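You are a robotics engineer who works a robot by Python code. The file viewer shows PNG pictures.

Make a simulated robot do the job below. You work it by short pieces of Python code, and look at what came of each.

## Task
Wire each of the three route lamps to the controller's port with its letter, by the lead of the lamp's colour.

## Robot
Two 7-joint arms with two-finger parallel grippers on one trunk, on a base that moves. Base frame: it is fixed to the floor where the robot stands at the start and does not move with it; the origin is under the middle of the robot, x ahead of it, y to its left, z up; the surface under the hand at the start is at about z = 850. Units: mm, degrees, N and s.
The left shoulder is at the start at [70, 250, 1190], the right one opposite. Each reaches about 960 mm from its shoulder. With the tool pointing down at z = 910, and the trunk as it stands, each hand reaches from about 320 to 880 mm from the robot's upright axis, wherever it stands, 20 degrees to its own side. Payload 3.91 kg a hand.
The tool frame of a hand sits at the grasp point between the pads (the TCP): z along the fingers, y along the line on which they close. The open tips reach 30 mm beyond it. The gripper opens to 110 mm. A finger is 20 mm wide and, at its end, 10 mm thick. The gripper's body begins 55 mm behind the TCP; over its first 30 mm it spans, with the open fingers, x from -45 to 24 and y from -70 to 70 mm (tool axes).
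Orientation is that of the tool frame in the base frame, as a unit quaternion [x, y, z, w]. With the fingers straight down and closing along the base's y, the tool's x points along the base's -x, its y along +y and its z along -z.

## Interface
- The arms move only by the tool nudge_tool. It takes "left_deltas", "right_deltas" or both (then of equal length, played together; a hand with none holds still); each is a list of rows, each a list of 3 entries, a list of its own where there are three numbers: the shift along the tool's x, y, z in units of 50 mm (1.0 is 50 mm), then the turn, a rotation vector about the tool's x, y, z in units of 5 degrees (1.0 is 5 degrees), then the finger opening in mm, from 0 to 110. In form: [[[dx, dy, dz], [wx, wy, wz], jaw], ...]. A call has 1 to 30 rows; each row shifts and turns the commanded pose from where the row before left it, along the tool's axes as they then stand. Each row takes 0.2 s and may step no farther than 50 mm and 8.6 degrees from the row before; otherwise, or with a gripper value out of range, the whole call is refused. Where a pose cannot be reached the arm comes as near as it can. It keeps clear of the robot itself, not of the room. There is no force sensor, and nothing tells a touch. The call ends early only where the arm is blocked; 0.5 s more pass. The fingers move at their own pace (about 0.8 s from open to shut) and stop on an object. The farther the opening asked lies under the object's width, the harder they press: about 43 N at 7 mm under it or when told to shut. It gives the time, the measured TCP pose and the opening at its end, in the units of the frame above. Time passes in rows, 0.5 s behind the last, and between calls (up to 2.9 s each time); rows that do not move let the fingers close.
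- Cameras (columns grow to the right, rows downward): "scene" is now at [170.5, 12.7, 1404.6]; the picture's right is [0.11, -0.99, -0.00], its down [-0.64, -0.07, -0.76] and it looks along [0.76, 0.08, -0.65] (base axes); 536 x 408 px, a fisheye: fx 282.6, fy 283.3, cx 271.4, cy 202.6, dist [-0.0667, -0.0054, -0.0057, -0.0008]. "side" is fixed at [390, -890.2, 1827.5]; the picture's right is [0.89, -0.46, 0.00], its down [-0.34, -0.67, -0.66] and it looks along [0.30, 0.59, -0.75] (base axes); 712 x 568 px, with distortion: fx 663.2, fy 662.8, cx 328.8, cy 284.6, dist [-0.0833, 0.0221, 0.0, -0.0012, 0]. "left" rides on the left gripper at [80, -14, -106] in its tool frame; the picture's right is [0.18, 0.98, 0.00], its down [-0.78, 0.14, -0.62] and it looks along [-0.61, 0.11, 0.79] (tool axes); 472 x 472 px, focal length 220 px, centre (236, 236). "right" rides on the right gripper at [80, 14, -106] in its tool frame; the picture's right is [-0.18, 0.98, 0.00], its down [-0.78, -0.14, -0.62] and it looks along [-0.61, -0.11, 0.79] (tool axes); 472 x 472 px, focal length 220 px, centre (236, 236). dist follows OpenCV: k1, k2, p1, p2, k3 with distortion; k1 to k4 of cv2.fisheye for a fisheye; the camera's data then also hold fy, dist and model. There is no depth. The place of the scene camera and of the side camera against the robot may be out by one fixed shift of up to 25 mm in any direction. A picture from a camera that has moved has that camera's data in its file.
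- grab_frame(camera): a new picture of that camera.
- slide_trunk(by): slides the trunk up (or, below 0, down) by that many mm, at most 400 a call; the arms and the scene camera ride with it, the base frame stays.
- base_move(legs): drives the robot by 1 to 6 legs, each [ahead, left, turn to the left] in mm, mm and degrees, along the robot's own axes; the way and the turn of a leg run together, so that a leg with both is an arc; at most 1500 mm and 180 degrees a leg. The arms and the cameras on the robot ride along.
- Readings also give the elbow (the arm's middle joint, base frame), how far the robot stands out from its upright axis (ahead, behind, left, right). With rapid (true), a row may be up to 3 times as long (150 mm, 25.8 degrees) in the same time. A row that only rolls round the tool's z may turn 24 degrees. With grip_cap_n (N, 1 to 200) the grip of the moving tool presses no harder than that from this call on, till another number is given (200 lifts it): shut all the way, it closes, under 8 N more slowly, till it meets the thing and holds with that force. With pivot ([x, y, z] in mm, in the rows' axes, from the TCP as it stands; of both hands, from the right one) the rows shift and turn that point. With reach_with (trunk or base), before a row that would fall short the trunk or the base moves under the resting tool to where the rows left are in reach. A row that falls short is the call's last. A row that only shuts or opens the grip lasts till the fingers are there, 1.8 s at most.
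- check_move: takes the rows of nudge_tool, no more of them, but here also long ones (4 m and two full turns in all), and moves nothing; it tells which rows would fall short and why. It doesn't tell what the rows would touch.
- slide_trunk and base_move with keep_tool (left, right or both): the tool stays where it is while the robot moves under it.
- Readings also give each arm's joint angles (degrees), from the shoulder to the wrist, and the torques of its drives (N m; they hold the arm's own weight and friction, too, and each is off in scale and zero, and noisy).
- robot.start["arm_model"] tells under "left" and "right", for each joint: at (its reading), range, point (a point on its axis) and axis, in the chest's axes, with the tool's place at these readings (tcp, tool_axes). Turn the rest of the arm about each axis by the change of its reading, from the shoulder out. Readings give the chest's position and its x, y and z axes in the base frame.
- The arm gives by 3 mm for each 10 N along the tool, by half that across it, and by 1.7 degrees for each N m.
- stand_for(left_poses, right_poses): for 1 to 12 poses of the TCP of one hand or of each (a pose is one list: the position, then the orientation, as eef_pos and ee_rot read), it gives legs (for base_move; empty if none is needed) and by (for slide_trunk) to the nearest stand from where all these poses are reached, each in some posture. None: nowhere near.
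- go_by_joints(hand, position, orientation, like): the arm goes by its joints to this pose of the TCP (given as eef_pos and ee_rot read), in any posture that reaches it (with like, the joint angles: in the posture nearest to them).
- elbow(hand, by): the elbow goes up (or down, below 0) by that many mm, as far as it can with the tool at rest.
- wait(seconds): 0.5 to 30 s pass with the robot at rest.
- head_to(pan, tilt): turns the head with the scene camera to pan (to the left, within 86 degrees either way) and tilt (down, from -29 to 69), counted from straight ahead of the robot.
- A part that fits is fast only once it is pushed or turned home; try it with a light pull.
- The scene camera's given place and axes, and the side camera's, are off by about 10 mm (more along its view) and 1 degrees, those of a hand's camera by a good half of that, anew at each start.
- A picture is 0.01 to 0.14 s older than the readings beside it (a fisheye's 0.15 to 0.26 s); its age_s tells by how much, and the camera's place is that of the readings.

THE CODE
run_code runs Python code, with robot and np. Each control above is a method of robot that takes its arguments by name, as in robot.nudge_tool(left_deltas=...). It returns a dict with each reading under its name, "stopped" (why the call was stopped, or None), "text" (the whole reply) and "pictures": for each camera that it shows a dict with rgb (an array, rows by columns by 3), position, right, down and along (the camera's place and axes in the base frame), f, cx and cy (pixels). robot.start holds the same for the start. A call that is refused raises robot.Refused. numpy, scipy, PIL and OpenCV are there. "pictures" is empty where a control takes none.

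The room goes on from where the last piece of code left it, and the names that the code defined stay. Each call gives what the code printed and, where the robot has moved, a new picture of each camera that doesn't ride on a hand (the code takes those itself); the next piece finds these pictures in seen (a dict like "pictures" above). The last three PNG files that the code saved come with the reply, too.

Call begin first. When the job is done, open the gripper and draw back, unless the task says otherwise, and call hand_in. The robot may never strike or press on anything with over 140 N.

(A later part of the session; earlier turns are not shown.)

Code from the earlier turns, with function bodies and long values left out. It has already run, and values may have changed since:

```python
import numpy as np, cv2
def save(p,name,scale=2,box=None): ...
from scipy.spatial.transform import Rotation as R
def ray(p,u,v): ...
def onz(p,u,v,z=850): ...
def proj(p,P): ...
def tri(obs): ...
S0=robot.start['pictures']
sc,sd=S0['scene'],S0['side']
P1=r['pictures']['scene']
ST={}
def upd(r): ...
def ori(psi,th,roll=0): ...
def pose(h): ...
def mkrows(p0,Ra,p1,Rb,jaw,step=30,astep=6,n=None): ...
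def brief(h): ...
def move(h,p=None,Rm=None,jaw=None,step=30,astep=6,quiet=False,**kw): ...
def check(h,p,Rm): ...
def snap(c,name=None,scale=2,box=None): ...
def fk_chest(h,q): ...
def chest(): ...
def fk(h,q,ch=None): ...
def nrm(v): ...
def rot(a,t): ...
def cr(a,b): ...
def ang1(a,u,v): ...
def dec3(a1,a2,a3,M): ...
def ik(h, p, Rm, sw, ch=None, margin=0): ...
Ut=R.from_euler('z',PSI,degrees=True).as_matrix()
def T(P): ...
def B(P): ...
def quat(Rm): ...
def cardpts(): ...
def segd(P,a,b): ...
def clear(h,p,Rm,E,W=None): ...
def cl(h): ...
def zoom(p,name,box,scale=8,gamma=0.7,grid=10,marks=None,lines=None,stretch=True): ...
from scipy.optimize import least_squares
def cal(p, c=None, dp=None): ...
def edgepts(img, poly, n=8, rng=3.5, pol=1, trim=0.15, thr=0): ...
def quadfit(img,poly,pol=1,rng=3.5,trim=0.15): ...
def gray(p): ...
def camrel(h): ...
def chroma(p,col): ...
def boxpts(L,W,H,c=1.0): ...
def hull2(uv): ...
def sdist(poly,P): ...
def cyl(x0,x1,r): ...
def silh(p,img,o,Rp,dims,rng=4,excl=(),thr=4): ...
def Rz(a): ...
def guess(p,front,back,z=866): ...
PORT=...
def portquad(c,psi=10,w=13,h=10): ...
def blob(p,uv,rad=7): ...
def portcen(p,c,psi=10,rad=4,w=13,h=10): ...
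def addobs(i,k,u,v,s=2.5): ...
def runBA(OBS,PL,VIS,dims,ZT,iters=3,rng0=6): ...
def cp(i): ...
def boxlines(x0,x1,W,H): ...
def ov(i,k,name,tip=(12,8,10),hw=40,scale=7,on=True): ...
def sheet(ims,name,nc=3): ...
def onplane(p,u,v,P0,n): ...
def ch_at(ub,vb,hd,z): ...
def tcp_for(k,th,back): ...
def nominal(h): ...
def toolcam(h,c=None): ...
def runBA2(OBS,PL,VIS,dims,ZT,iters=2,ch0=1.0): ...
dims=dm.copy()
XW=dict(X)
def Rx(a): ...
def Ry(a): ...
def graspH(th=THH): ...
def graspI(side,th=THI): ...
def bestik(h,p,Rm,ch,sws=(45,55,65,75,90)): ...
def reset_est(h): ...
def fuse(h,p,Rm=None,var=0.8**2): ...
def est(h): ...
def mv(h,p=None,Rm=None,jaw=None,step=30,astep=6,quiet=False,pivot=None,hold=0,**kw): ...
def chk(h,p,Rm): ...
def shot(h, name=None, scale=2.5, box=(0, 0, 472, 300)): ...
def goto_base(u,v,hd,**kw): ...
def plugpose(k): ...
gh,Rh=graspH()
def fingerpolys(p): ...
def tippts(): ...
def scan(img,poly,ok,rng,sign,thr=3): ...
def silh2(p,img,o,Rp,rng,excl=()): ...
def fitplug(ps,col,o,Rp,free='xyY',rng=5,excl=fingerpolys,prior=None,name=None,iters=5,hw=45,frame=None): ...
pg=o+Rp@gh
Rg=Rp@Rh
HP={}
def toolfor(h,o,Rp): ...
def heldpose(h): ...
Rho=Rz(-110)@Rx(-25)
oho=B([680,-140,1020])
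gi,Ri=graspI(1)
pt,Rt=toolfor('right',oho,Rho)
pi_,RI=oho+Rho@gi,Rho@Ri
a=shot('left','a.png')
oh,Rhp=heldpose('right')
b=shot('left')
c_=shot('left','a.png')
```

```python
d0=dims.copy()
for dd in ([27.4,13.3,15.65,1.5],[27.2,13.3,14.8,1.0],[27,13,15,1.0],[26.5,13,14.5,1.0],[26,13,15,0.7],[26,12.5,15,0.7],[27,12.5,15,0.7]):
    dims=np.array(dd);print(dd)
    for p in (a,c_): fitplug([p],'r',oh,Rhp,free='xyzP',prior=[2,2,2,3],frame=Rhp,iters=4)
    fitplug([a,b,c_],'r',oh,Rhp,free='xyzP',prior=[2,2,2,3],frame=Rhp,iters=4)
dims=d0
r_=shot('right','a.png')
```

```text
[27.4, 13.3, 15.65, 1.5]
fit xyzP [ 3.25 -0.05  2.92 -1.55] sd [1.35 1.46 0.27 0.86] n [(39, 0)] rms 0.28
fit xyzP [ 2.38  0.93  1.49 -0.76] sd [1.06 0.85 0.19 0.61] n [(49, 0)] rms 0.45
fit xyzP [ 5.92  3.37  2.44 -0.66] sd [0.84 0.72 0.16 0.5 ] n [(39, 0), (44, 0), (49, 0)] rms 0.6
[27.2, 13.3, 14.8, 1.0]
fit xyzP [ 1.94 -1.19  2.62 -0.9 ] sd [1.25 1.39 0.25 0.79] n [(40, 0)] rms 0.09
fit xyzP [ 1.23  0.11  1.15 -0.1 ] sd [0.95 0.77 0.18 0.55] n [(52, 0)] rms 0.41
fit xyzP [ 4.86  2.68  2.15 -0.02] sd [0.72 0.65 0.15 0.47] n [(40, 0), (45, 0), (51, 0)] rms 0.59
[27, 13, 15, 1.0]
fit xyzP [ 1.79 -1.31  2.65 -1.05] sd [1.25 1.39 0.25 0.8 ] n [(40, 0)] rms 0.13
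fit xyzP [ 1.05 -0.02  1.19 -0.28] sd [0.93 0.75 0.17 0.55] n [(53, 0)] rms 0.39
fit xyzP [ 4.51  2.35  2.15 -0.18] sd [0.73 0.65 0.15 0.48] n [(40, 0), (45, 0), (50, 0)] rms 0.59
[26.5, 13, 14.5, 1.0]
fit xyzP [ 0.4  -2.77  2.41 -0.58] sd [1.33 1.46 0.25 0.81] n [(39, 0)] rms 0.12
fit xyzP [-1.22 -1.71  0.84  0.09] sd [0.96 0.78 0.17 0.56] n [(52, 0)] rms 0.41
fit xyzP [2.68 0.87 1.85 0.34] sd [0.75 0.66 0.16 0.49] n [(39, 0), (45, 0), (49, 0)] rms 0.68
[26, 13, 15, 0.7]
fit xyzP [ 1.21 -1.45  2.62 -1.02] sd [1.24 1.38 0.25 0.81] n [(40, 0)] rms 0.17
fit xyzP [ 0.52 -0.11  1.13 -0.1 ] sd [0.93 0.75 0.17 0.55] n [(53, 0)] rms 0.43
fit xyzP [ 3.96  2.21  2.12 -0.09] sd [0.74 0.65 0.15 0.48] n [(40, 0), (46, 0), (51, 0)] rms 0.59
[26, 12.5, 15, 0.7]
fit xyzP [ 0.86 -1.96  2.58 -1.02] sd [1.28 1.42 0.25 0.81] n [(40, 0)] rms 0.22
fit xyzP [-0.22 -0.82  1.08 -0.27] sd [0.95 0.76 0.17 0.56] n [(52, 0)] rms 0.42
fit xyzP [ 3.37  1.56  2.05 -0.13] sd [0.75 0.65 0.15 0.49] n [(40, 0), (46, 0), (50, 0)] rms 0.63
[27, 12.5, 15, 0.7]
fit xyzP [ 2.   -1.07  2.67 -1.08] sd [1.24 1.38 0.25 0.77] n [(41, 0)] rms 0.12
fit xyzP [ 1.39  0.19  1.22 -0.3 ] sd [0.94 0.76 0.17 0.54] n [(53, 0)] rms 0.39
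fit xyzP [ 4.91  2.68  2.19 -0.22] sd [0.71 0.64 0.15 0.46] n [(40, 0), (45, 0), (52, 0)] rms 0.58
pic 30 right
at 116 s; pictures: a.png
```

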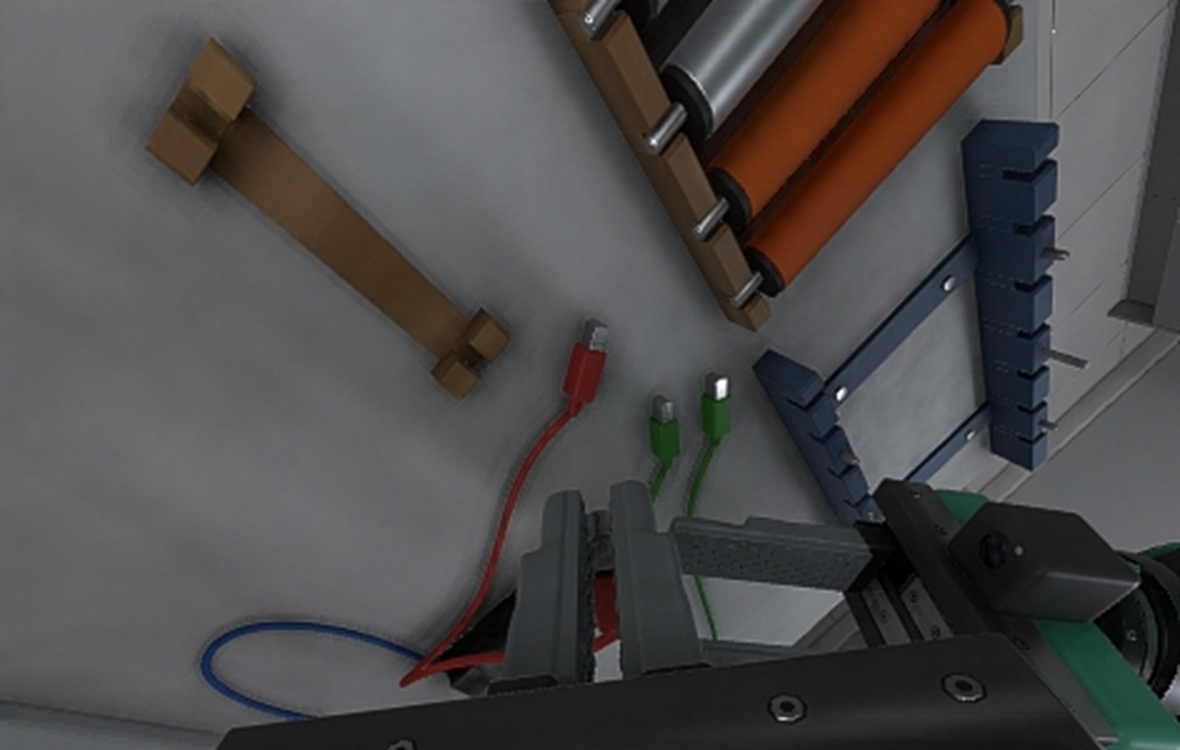

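```python
dims=np.array([27,13,15,1.0]);TIP=(12.5,7.8,10.3)
o1,R1=fitplug([c_],'r',oh,Rhp,free='xyzP',prior=[1.5,1.5,2,2],frame=Rhp)
pi_,RI=o1+R1@gi,R1@Ri
chk('left',pi_,RI)
mv('left',pi_,RI,jaw=34,step=8,hold=2)
a=shot('left','a.png');b=shot('right','b.png')
o2,R2=fitplug([a],'r',o1,R1,free='xyzP',prior=[1,1,2,2],frame=R1,name='c.png',hw=35)
```

```text
fit xyzP [ 0.95 -0.1   1.18 -0.3 ] sd [0.84 0.68 0.17 0.53] n [(53, 0)] rms 0.38
check left every row is in reach
left t 116.9 T [ 675.3 -109.7 1031. ] err [-0.4  1.5  1.6] [ 0.3 -0.1 -0.1] w 34.1 q [  73   30 -101  107    2  -29   -4] clr [425, 362, 760, 450, 291]
pic 31 left
pic 32 right
fit xyzP [ 0.85  1.1   1.56 -1.46] sd [0.73 0.5  0.16 0.5 ] n [(56, 0)] rms 0.37
at 117 s; pictures: scene, side, a.png, b.png, c.png
```

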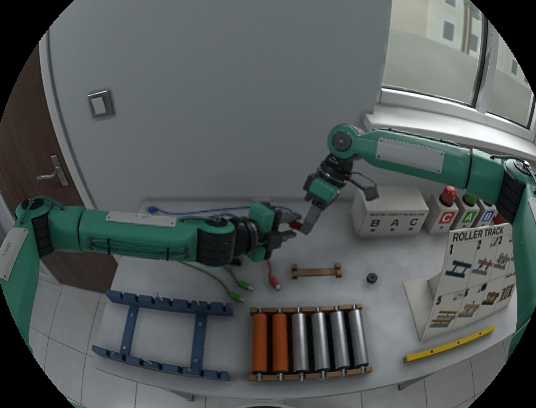

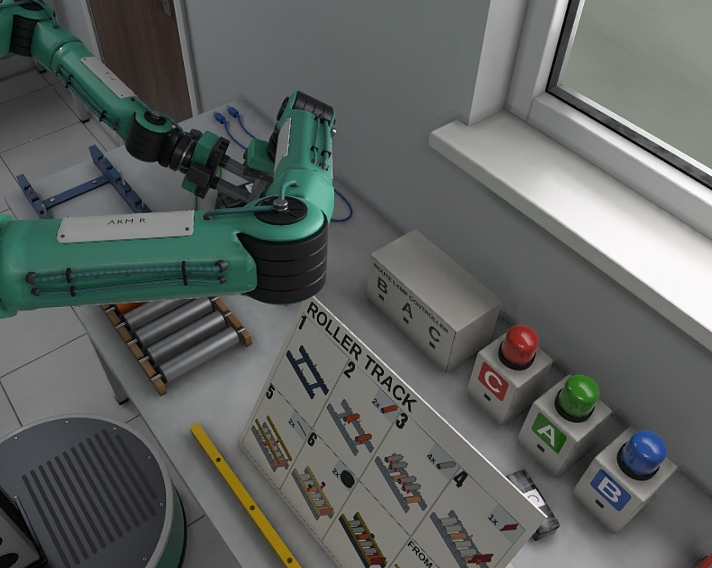

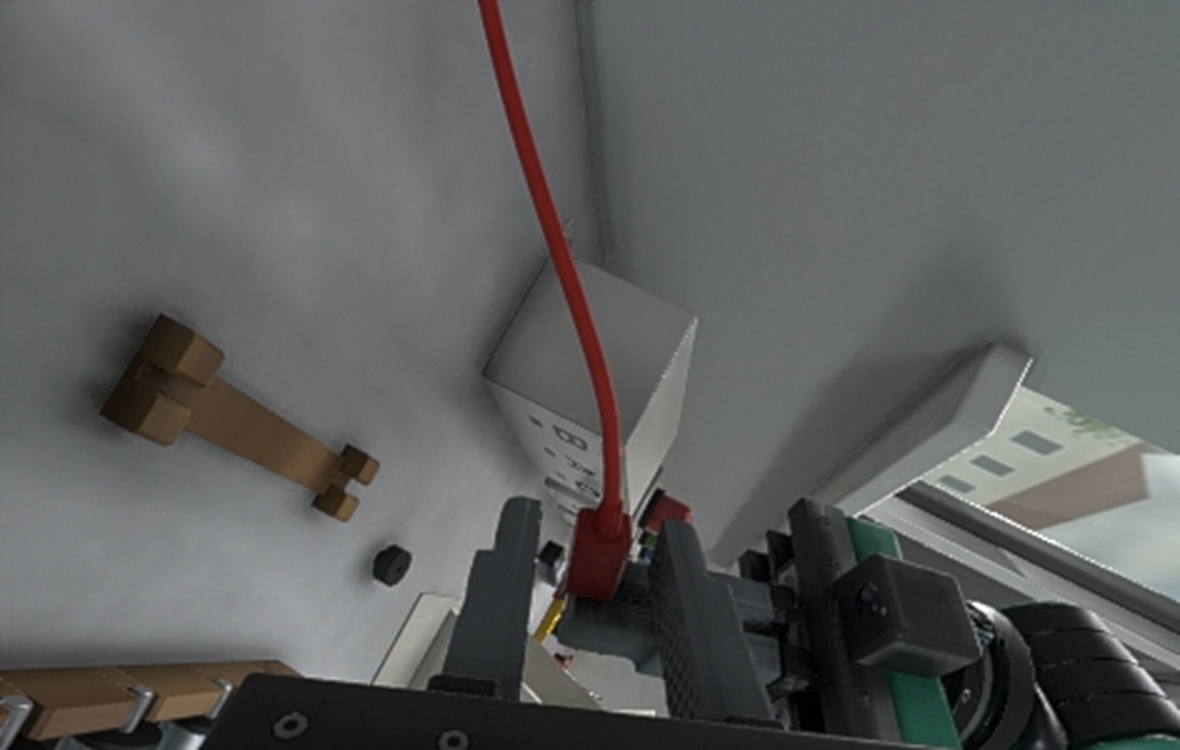

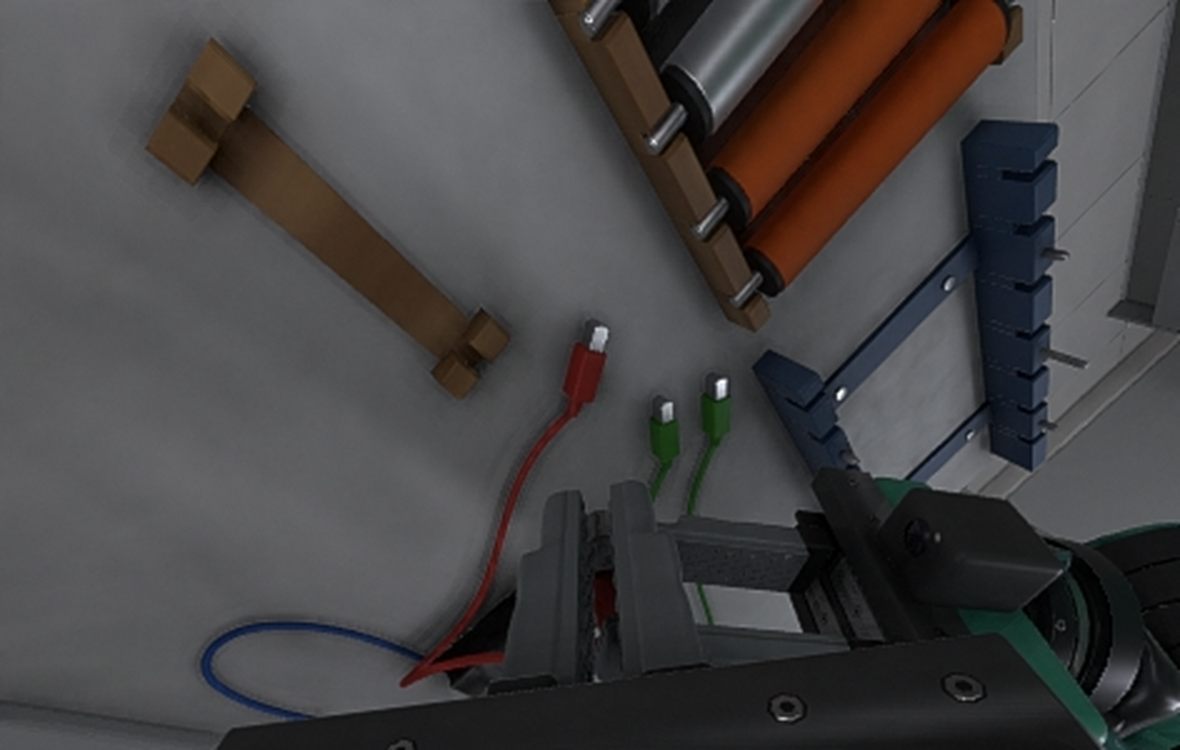

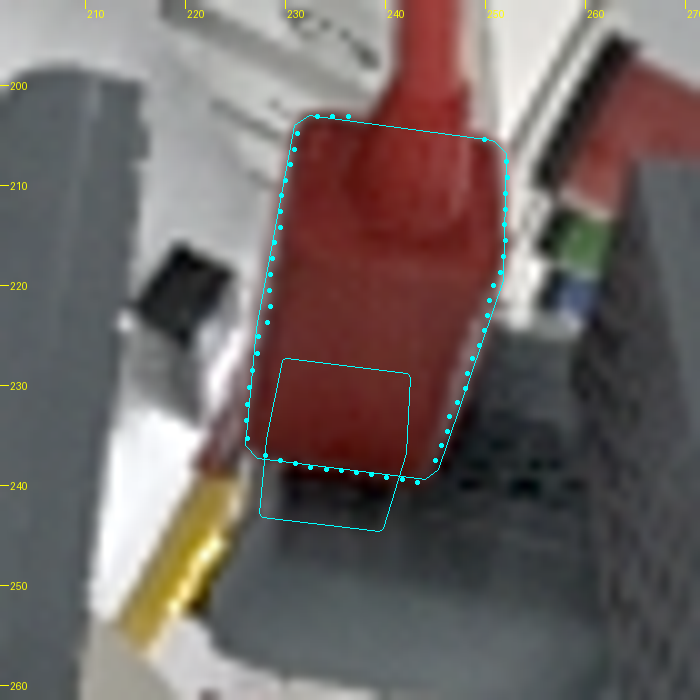

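```python
pi_=o2+R2@np.array([-16.5,0,0])+R1@(gi-np.array([-16.5,0,0]))
mv('left',pi_,RI,hold=1)
mv('left',jaw=0,grip_cap_n=200,hold=1)
a=shot('left')
mv('right',jaw=30,hold=1)
p,Rm=est('right');ph,Rhp=heldpose('right')
mv('right',p-Rm[:,2]*40+Rhp[:,0]*25,Rm,step=15,hold=1)
HP['left']=(-Ri.T@gi,Ri.T)
a=shot('left');b=shot('right','a.png')
ol,Rl=heldpose('left')
o2,R2=fitplug([a,b],'r',ol,Rl,free='xyzQ',prior=[2,2,1,5],frame=Rl,name='b.png',hw=35)
```

```text
left t 117.6 T [ 677.4 -113.  1031. ] err [ 1.1 -0.1  1. ] [-0.3 -0.1  0.5] w 34.1 q [  73   30 -101  107    2  -30   -4] clr [421, 359, 759, 447, 290]
left t 118.4 T [ 677.5 -113.1 1030.6] err [ 1.  -0.1  0.4] [-0.1 -0.1  0.4] w 14.9 q [  73   30 -101  107    2  -30   -4] clr [421, 359, 759, 447, 290]
pic 33 left
right t 120.0 T [ 681.3 -161.9 1041.6] err [ 1.1 -1.6 -0.7] [-0.   0.1 -0. ] w 29.9 q [  88   33 -101   86  116  -72  -12] clr [98, 227, 119, 170, 253]
right t 121.3 T [ 680.1 -198.7 1077.5] err [ 1.3 -2.  -0.3] [-0.  0. -0.] w 29.9 q [ 90  38 -99  88 117 -76 -13] clr [112, 202, 139, 142, 226]
pic 34 left
pic 35 right
fit xyzQ [-0.46 -0.65 -0.51  1.09] sd [0.3  0.17 0.35 0.88] n [(10, 0), (22, 10)] rms 0.47
at 121 s; pictures: scene, side, a.png, b.png
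```

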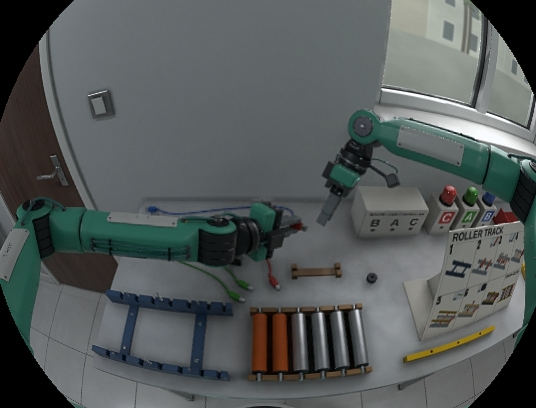

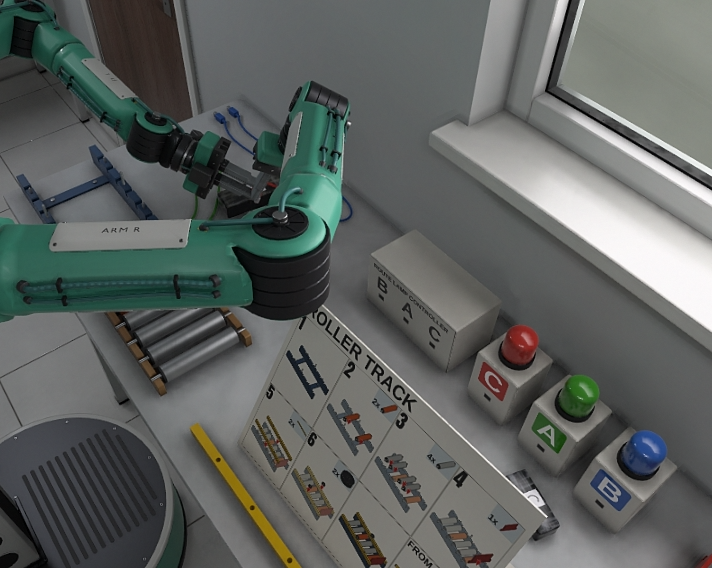

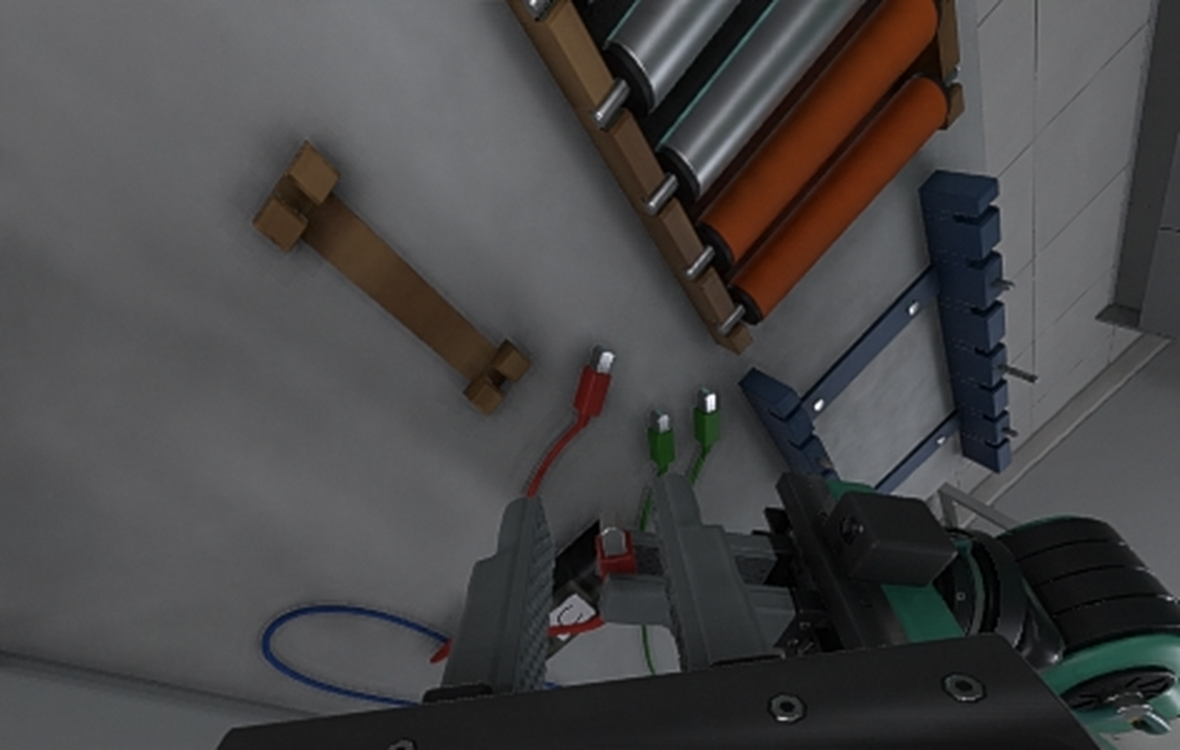

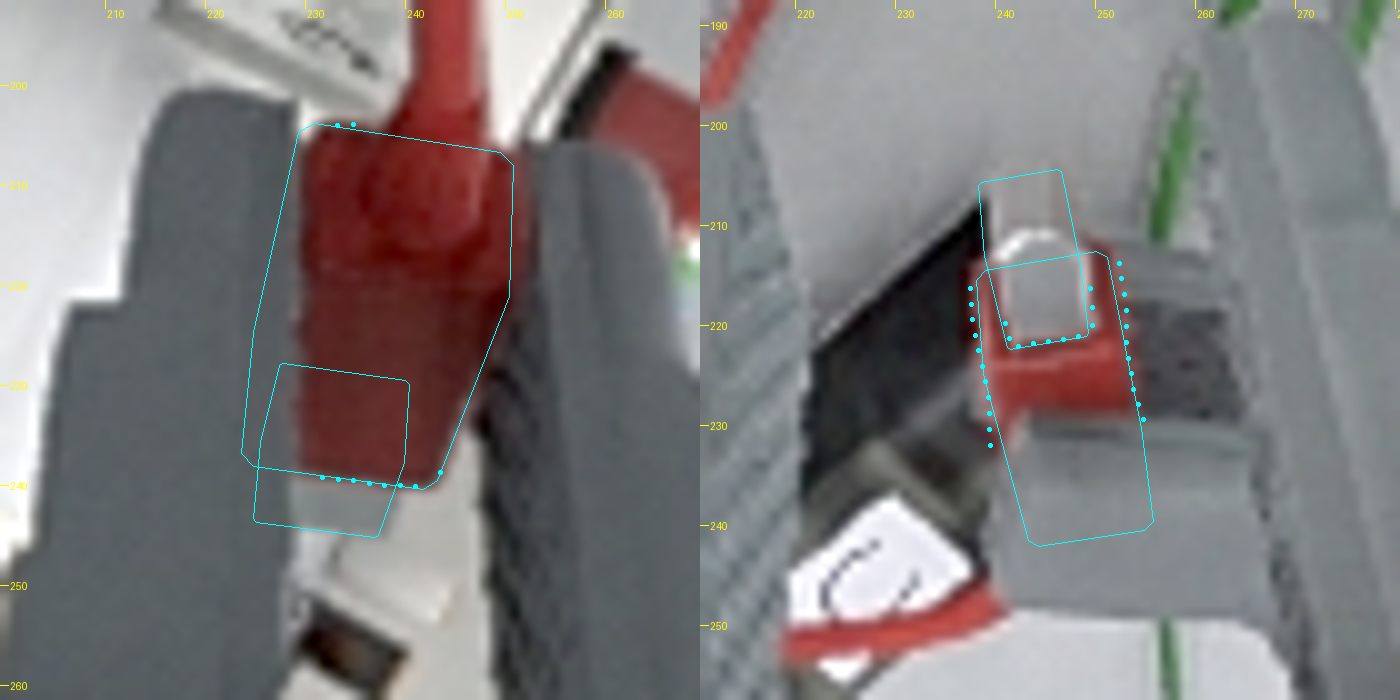

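```python
def rob(p,psi,th):
    x,y,h=ST['robot x, y, heading'];return np.array([x,y,0])+Rz(h)@np.array(p,float),ori(psi+h,th)
p,Rm=est('right')
mv('right',p+B([-20,-60,170]),Rm,jaw=30)
pr,Rr=rob([430,-330,1300],20,15)
if chk('right',pr,Rr): mv('right',pr,Rr)
p,Rm=est('left')
if chk('left',p+[0,0,330],Rm): mv('left',p+[0,0,330],Rm,step=15,hold=3)
b=snap('scene','b.png',3)
```

```text
right t 123.1 T [ 658.  -257.1 1248.3] err [-1.4  0.1  0.6] [ 0.2  0.1 -0.1] w 29.9 q [105  45 -94  92 127 -91 -10] clr [228, 235, 227, 207, 197]
check right every row is in reach
right t 125.7 T [ 513.  -386.9 1300.2] err [-1.4 -1.2  0.2] [-0.3  0.  -0. ] w 29.9 q [122  75 -93 128 106 -94  35] clr [323, 243, 342, 279, 152]
check left every row is in reach
left t 131.6 T [ 675.7 -113.1 1359.5] err [-0.6 -0.4 -0.3] [-0.   0.   0.2] w 14.5 q [ 123   29 -109  112   56  -26  -14] clr [515, 441, 838, 505, 343]
pic 36 scene
at 132 s; pictures: scene, side, b.png
```

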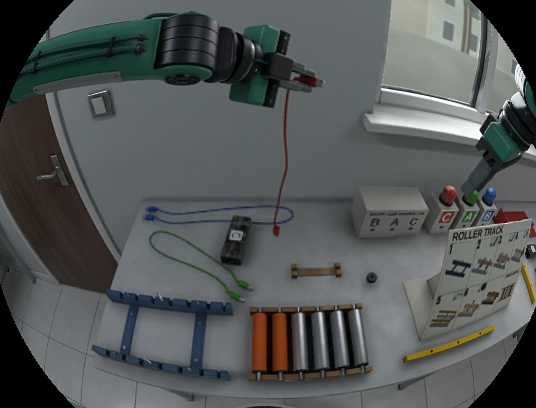

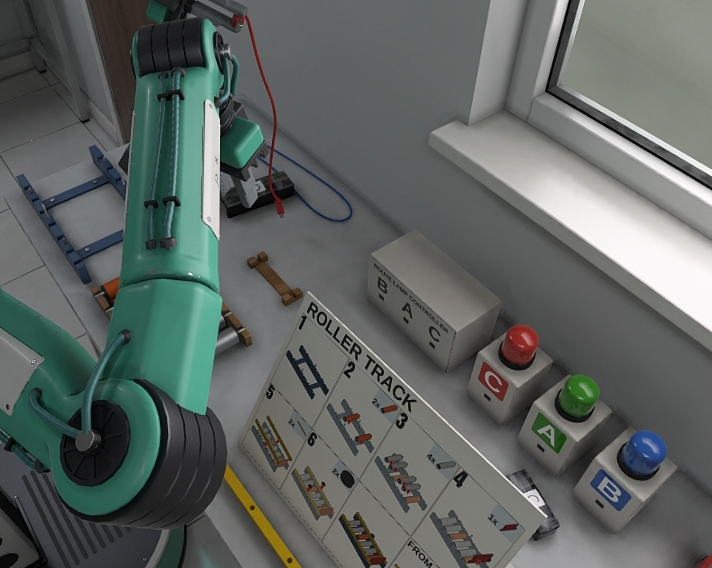

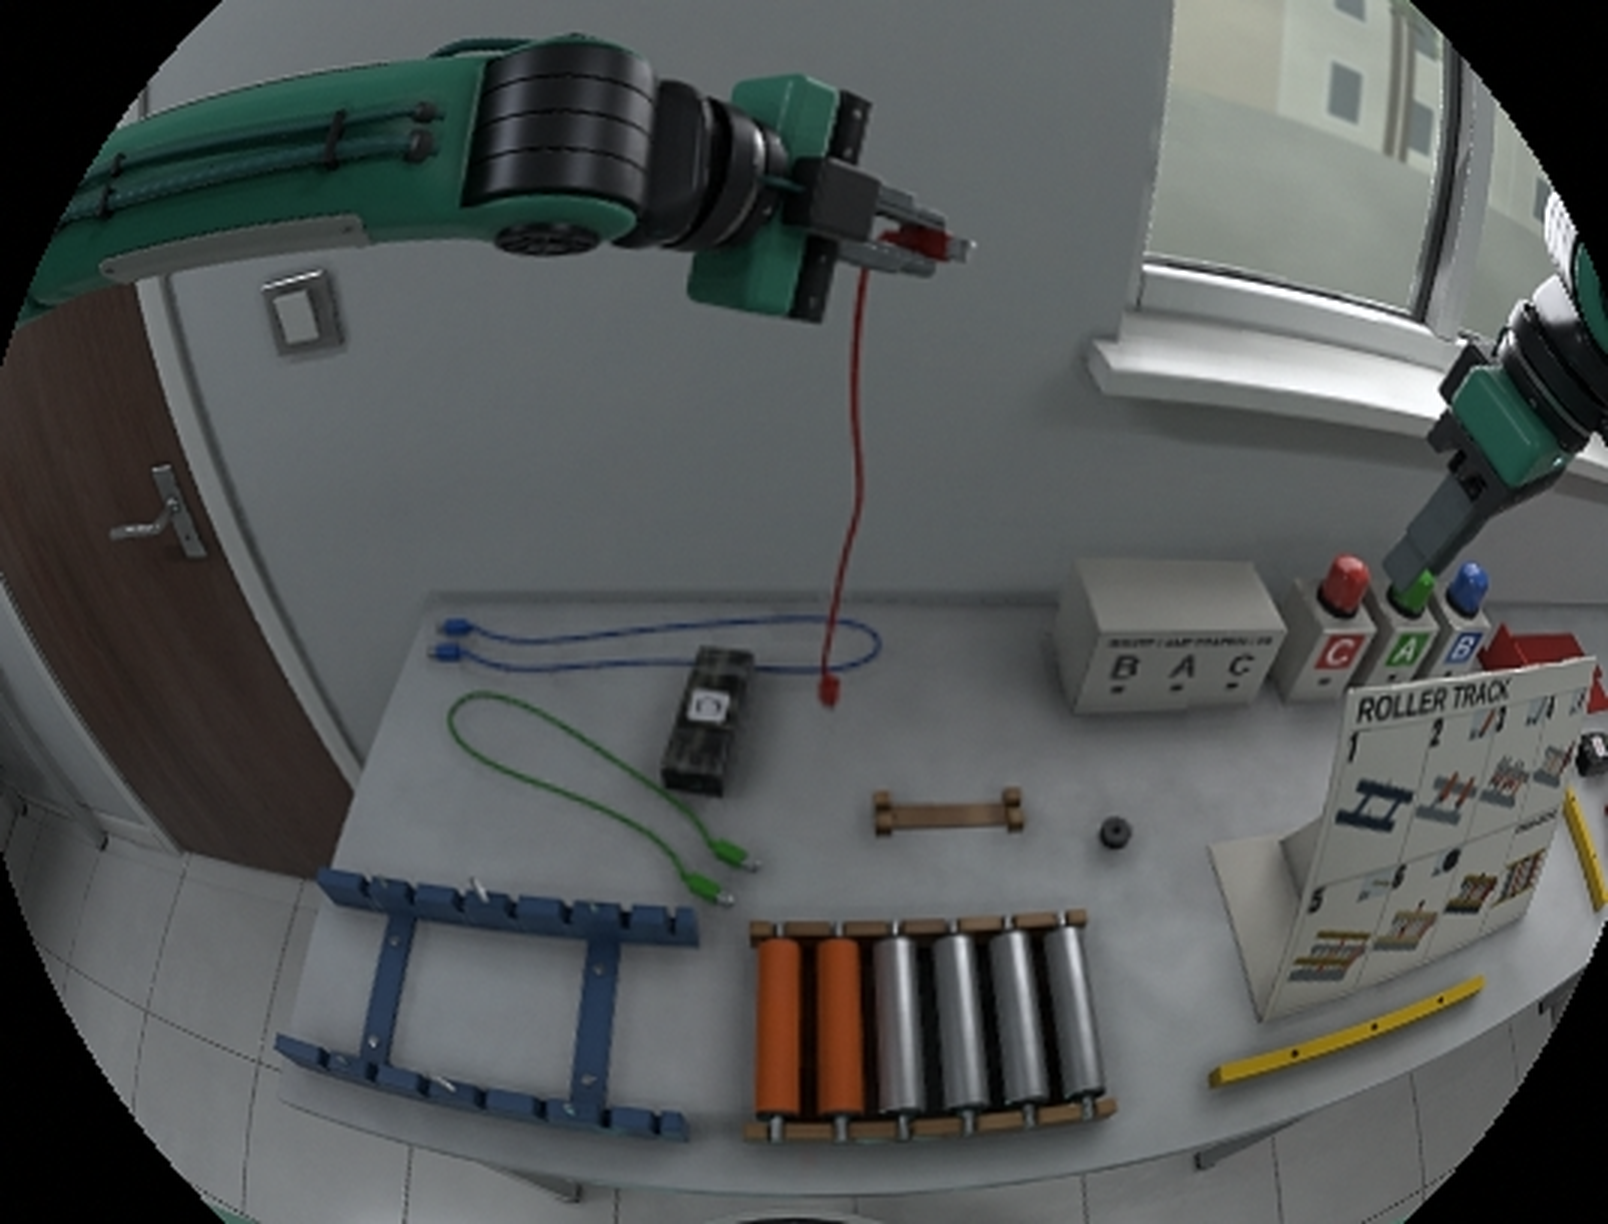

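```python
Rl=ori(-55,20);pl=B([760,-250,1350])
if chk('left',pl,Rl): mv('left',pl,Rl,step=15,astep=4,hold=2)
p,Rm=tcp_for('C',20,34)
for z in(1310,1400):
  ch=ch_at(100,-480,-15,z)
  print(bestik('left',pl,Rl,ch))
  for sw in(45,60,75,90):
    s=[x for x in ik('left',p,Rm,sw,ch,0) if x[0][5]<0 and x[0][0]>0]
    if s: print(z,sw,s[0][0].round(),clear('left',p,Rm,s[0][1],s[0][2]))
```

```text
check left every row is in reach
left t 139.3 T [ 758.6 -251.  1350.7] err [-1.2 -1.2  0.7] [ 0.1 -0.2 -0.3] w 14.5 q [ 116  -11 -103   45  124  -76  -11] clr [456, 378, 587, 403, 278]
(23, 65, array([  1., 124.,   2., 101., 135., -70., -32.]), array([ 413.,   82., 1538.]))
1310 45 [ 102.   27. -145.  101.   65.  -44.  113.] {'fore': 51, 'wrist': 54, 'elb': 246, 'cam': 81, 'body': 139}
1310 60 [  94.   36. -130.  101.   60.  -55.  106.] {'fore': 51, 'wrist': 54, 'elb': 240, 'cam': 81, 'body': 139}
1310 75 [  82.   41. -113.  101.   55.  -65.   99.] {'fore': 49, 'wrist': 54, 'elb': 233, 'cam': 81, 'body': 139}
1310 90 [ 67.  44. -93. 101.  49. -75.  91.] {'fore': 44, 'wrist': 54, 'elb': 227, 'cam': 81, 'body': 139}
None
1400 45 [  91.   25. -144.   92.   57.  -42.  117.] {'fore': 52, 'wrist': 54, 'elb': 250, 'cam': 81, 'body': 139}
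1400 60 [  83.   32. -129.   92.   54.  -51.  108.] {'fore': 51, 'wrist': 54, 'elb': 241, 'cam': 81, 'body': 139}
1400 75 [  72.   38. -112.   92.   48.  -60.  100.] {'fore': 48, 'wrist': 54, 'elb': 232, 'cam': 81, 'body': 139}
1400 90 [ 59.  40. -93.  92.  42. -67.  91.] {'fore': 41, 'wrist': 54, 'elb': 222, 'cam': 81, 'body': 139}
at 139 s; pictures: scene, side
```

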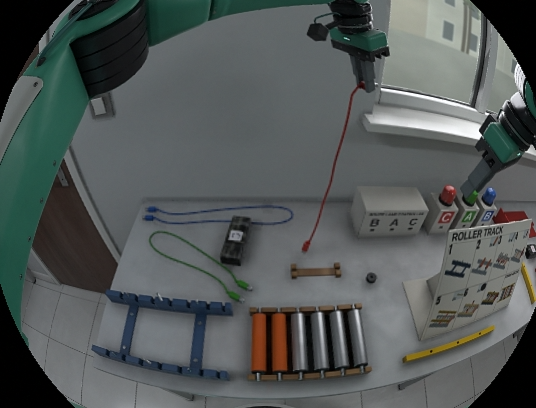

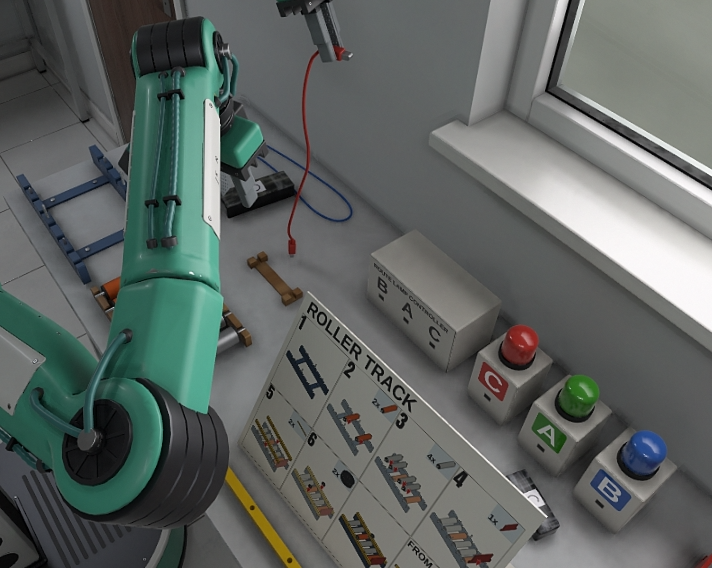

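```python
def cal2(p,c):
    q=dict(p);Rc=np.stack([p['right'],p['down'],p['along']],1);q['position']=p['position']+Rc@c[:3]
    Rc=Rc@R.from_rotvec(np.radians(c[3:])).as_matrix();q['right'],q['down'],q['along']=Rc.T;return q
def pc(k): o,Rp=plugpose(k);return o-Rp[:,0]*13.5
KN=[(XW['B'],'portB'),(XW['A'],'portA'),(XW['C'],'portC'),(XW['lC'],'lampC'),(XW['cTL'],'ctrlTFL'),(XW['cTR'],'ctrlTFR'),(XW['cTBL'],'ctrlTBL')]+[(pc(a),b) for a,b in(('r1','red1'),('r2','red2'),('g1','g1'),('g2','g2'),('b1','b1'),('b2','b2'))]
P0={'portB':((1115,563),(839,656)),'portA':((1174,562),(893,706)),'portC':((1226,561),(951,760)),'lampC':((1316,558),(1072,874)),
'red1':((863,597),(662,511)),'red2':((893,617),(653,541)),'g1':((737,729),(451,506)),'g2':((710,764),(408,511)),'b1':((434,546),(513,246)),'b2':((428,570),(484,260)),'ctrlTFL':((1096,494),(820,555)),'ctrlTFR':((1273,494),(1000,727)),'ctrlTBL':((1057,441),(913,506))}
C2={}
for nm,j,s_,p in(('scene',0,3,S0['scene']),('side',1,2.2,S0['side'])):
    Xs=np.array([k[0] for k in KN]);uv=np.array([(np.array(P0[k[1]][j])+.5)/s_-.5 for k in KN])
    if nm=='side': Xs=np.vstack([Xs,XW['lA'],XW['lB']]);uv=np.vstack([uv,(np.array([[1189,987],[1319,1108]])+.5)/2.2-.5])
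    s=least_squares(lambda c:np.r_[(proj(cal2(p,c),Xs)-uv).ravel()/0.6,c/[20,20,20,1,1,1]],np.zeros(6),loss='soft_l1');C2[nm]=s.x
    print(nm,s.x,np.abs(s.fun[:-6]).mean()*0.6)
SD=lambda p:cal2(p,C2['side']);SC=lambda p:cal2(p,C2['scene'])
print('cardTL',*[T(x) if i==0 else x for i,x in enumerate(tri([(SC(sc),1366/3,502/3),(SD(sd),678/2.2,642/2.2),(cp(0),541/2.5,190/2.5),(cp(1),904/2.5,14/2.5)]))])
print('cardTR',*[T(x) if i==0 else x for i,x in enumerate(tri([(SC(sc),1580/3,502/3),(SD(sd),1203/2.2,1137/2.2),(SC(P1),1014/3,298/3)]))])
print('cardBL',T(onz(SD(sd),525/2.2,978/2.2,853)),'base rear',T(onz(cp(2),126/2.5,349/2.5,854)))
X_,e=tri([(SC(seen['scene']),306,246),(SD(seen['side']),291,246)]);print('free plug',T(X_),e)
print('wood',[T(onz(cp(8),u/2.5,v/2.5,868)).round() for u,v in((560,82),(598,73),(615,220),(581,226),(905,158),(951,146))])
print('block2',[T(onz(cp(1),u/2.5,v/2.5,878)).round() for u,v in((198,276),(335,290),(335,330),(212,321))])
```

```text
scene [15.47 25.63 29.94 -0.19  0.58 -0.17] 0.33901331559223224
side [-9.65 26.85 18.24  0.96  0.69 -0.92] 0.5313746099931744
cardTL [ 572.21 -451.55 1112.3 ] [9.5, 2.3, 5.6, 6.0]
cardTR [ 586.62 -867.95 1113.07] [4.5, 0.6, 5.0]
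cardBL [ 425.97 -462.61  853.  ] base rear [ 618.91 -444.7   854.  ]
free plug [ 729.05 -174.43  888.5 ] [1.1, 1.1]
wood [array([ 645., -264.,  868.]), array([ 645., -252.,  868.]), array([ 689., -252.,  868.]), array([ 688., -265.,  868.]), array([ 689., -147.,  868.]), array([ 688., -132.,  868.])]
block2 [array([ 689., -849.,  878.]), array([ 715., -752.,  878.]), array([ 745., -768.,  878.]), array([ 722., -862.,  878.])]
at 139 s; pictures: none, as the robot has not moved
```

```python
goto_base(90,-330,10,keep_tool='left');brief('left')
mv('left',B([785,-265,1335]),ori(-55,20),step=10)
mv('left',B([780,-340,1240]),ori(-50,20),step=12)
mv('left',B([755,-430,1100]),ori(-35,20),step=12,hold=2)
```

```text
base [  85.88 -331.85] 10.1 stopped None chest z 1310.2
left t 148.1 p [ 793.  -122.1 1351.5] z [ 0.2  -0.28 -0.94] y [0.82 0.57 0.01] w 14.5 elb [455.6, 156.8, 1498.2] q [121.1, 25.7, -106.0, 78.5, 122.7, -74.5, -16.2] stop None
left t 149.5 T [ 783.1 -262.8 1335.2] err [-2.3  1.9  0.2] [-0.  -0.1 -0. ] w 14.5 q [ 118   23 -106   74  122  -74  -18] clr [446, 371, 556, 392, 273]
left t 152.1 T [ 777.6 -340.4 1239.3] err [-2.3 -0.8 -0.7] [-0.3  0.2 -0.2] w 14.5 q [ 113   16 -110   77  117  -63   -6] clr [330, 261, 500, 271, 172]
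left t 155.7 T [ 755.2 -428.7 1098.5] err [ 0.   1.4 -1.5] [-0.   0.2 -0.1] w 14.5 q [ 107    3 -121   77  107  -48   24] clr [166, 125, 403, 102, 97]
at 156 s; pictures: scene, side
```

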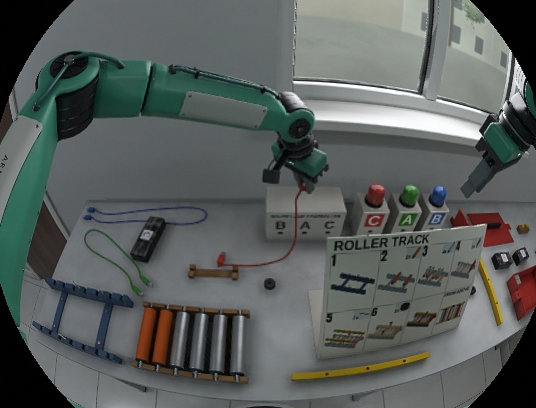

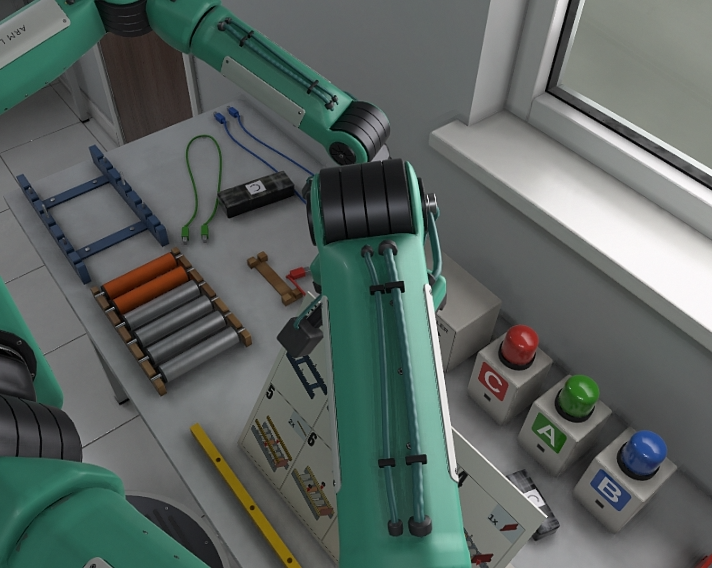

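```python
goto_base(100,-470,-15,keep_tool='left');brief('left');brief('right')
RPORT=Rz(10)@Rx(-90)   # plug frame when seated, for grasp side +1
print((RPORT@Ri).round(3),ori(10,20).round(3))
def portpose(k,gap,dv=0,dz=0): return toolfor('left',PORT[k]-Ut[:,0]*gap+Ut[:,1]*dv+[0,0,dz],RPORT)
pp,RP=portpose('C',35,0,130)
if chk('left',pp,RP): mv('left',pp,RP,step=12,astep=4,hold=2)
a=shot('left','a.png')
```

```text
base [  98.95 -467.89] -15.1 stopped None chest z 1311.2
left t 162.7 p [ 820.4 -294.5 1099.1] z [ 0.28 -0.2  -0.94] y [ 0.58  0.81 -0.  ] w 14.5 elb [593.2, 27.3, 1445.6] q [127.8, 53.8, -144.0, 114.4, 88.9, -44.8, 35.3] stop None
right t 162.7 p [ 509.9 -877.3 1299.6] z [ 0.26  0.02 -0.97] y [-0.08  1.   -0.  ] w 29.9 elb [184.3, -1101.9, 1375.5] q [121.8, 75.1, -93.0, 128.7, 105.3, -94.1, 34.9] stop None
[[-0.93 -0.17  0.34]
 [-0.16  0.98  0.06]
 [-0.34  0.   -0.94]] [[-0.93 -0.17  0.34]
 [-0.16  0.98  0.06]
 [-0.34  0.   -0.94]]
check left every row is in reach
left t 166.0 T [ 724.6 -514.2 1040.4] err [-2.2  1.1  1.3] [ 0.4 -0.3 -0. ] w 14.5 q [ 104   41 -123  112   70  -68  102] clr [77, 58, 309, 3, 80]
pic 37 left
at 166 s; pictures: scene, side, a.png
```

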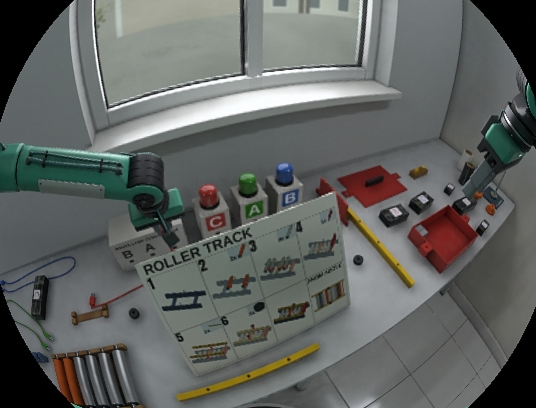

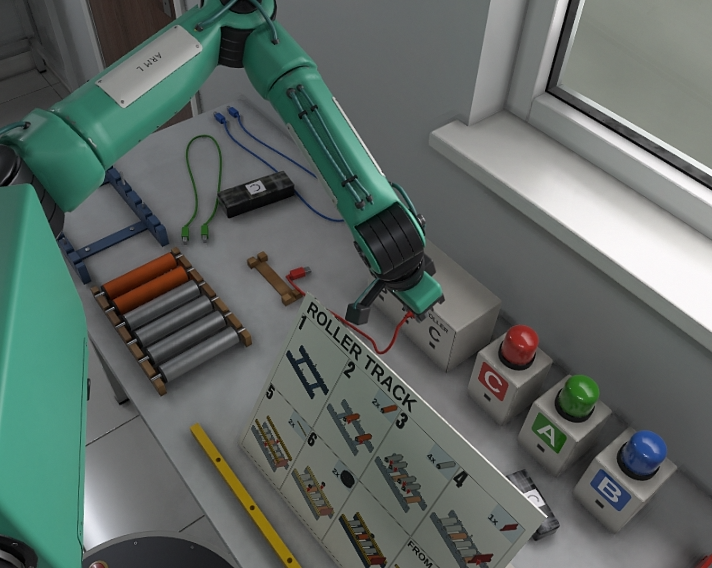

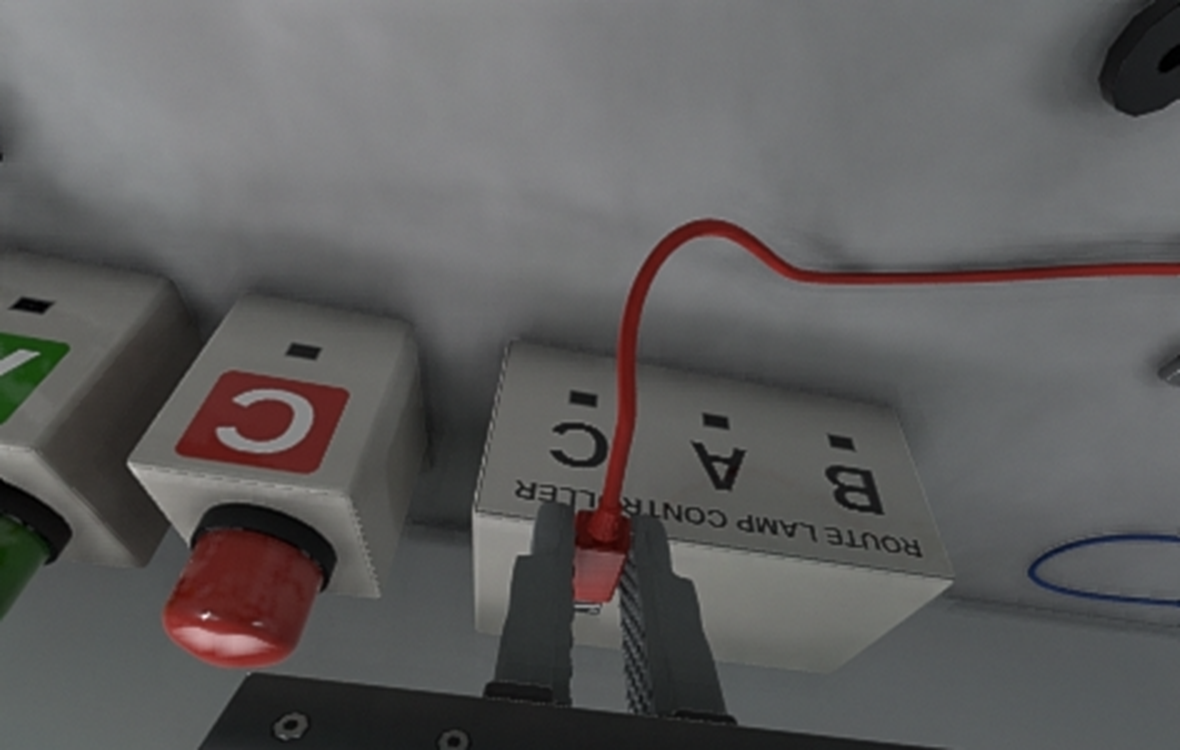

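```python
def pathclear(h,p,Rm,n=8):
    p0,Ra=est(h);w=R.from_matrix(Ra.T@Rm).as_rotvec();E0=np.array(ST[h+'_elbow']);W0=p0-190*Ra[:,2];out=[]
    # swivel now
    def sols(pp,RR,sw): return [x for x in ik(h,pp,RR,sw,None,-15) if x[0][5]<0 or abs(x[0][5])<10]
    sws=[(np.linalg.norm(s[0][1]-E0),sw) for sw in range(20,125,5) for s in [sols(p0,Ra,sw)] if s]
    sw0=min(sws)[1] if sws else 70
    for t in np.linspace(0,1,n+1):
        pp=p0+(np.array(p)-p0)*t;RR=Ra@R.from_rotvec(w*t).as_matrix()
        for sw in(sw0,sw0+12):
            s=sols(pp,RR,sw)
            if s: out.append(list(clear(h,pp,RR,s[0][1],s[0][2]).values()))
    m=np.min(out,0) if out else None
    print('   path clearance (fore,wrist,elb,cam,body)',m,'sw',sw0);return m
def smv(h,p,Rm=None,minc=8,**kw):
    Rm=est(h)[1] if Rm is None else Rm
    m=pathclear(h,p,Rm)
    if m is None or m.min()<minc: raise RuntimeError('too near the card')
    return mv(h,p,Rm,**kw)
def locate(p,ks,rad=5,name=None):
    # shift of the world model (ports) as this picture sees it
    ob=[]
    for k in ks:
        try: m=portcen(p,PORT[k],rad=rad,w=13.3,h=9.3)
        except Exception as e: m=None
        if m is not None and 0.85<m[1]<1.15 and m[2]>0.5: ob.append((k,m[0]))
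        else: print('  skip',k,None if m is None else np.round(m[1:],2))
    def res(x):
        q=cal(dict(p,cam='left'),np.zeros(6),np.r_[0,0,0,x[3:]])
        return np.r_[np.concatenate([(proj(q,PORT[k]+Ut@x[:3])[0]-uv)/0.2 for k,uv in ob]),x/[4,4,1.5,.15,.15,.15]]
    s=least_squares(res,np.zeros(6));sd_=np.sqrt(np.diag(np.linalg.inv(s.jac.T@s.jac)))
    print('locate',[k for k,_ in ob],'shift(u,v,z)',s.x,'sd',sd_[:3],'res px',(s.fun[:-6]*0.2).round(2))
    return s.x,dict(ob)
locate(a,['B','A','C','lC'])
mv('left',*portpose('C',28,0,115),step=10)
smv('left',*portpose('C',28,0,40),step=15,hold=2,minc=5)
b=shot('left','a.png');locate(b,['B','A','C','lC'])
zoom(a,'b.png',(205,195,275,265),10)
```

```text
locate ['B', 'A', 'C', 'lC'] shift(u,v,z) [ 0.93 -2.31  0.34  0.24  0.05 -0.16] sd [0.45 0.45 0.32] res px [ 0.1   0.14 -0.1   0.03 -0.09 -0.04  0.09 -0.12]
left t 167.6 T [ 735.  -515.1 1024.1] err [1.3 0.9 0. ] [-0.1 -0.   0.5] w 14.5 q [ 102   41 -123  110   69  -66  102] clr [74, 63, 299, 19, 90]
   path clearance (fore,wrist,elb,cam,body) [ 42  40 249  19  89] sw 65
left t 169.4 T [ 733.4 -516.8  947.9] err [-0.  -1.1 -1.2] [0.1 0.1 0. ] w 14.5 q [  93   38 -124  105   61  -62  105] clr [42, 40, 261, 55, 114]
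pic 38 left
  skip C [0.97 0.45]
locate ['B', 'A', 'lC'] shift(u,v,z) [ 0.51 -0.88  1.26  0.21  0.05 -0.05] sd [0.23 0.34 0.21] res px [ 0.1   0.11 -0.15 -0.05  0.05 -0.07]
at 169 s; pictures: scene, side, a.png, b.png
```

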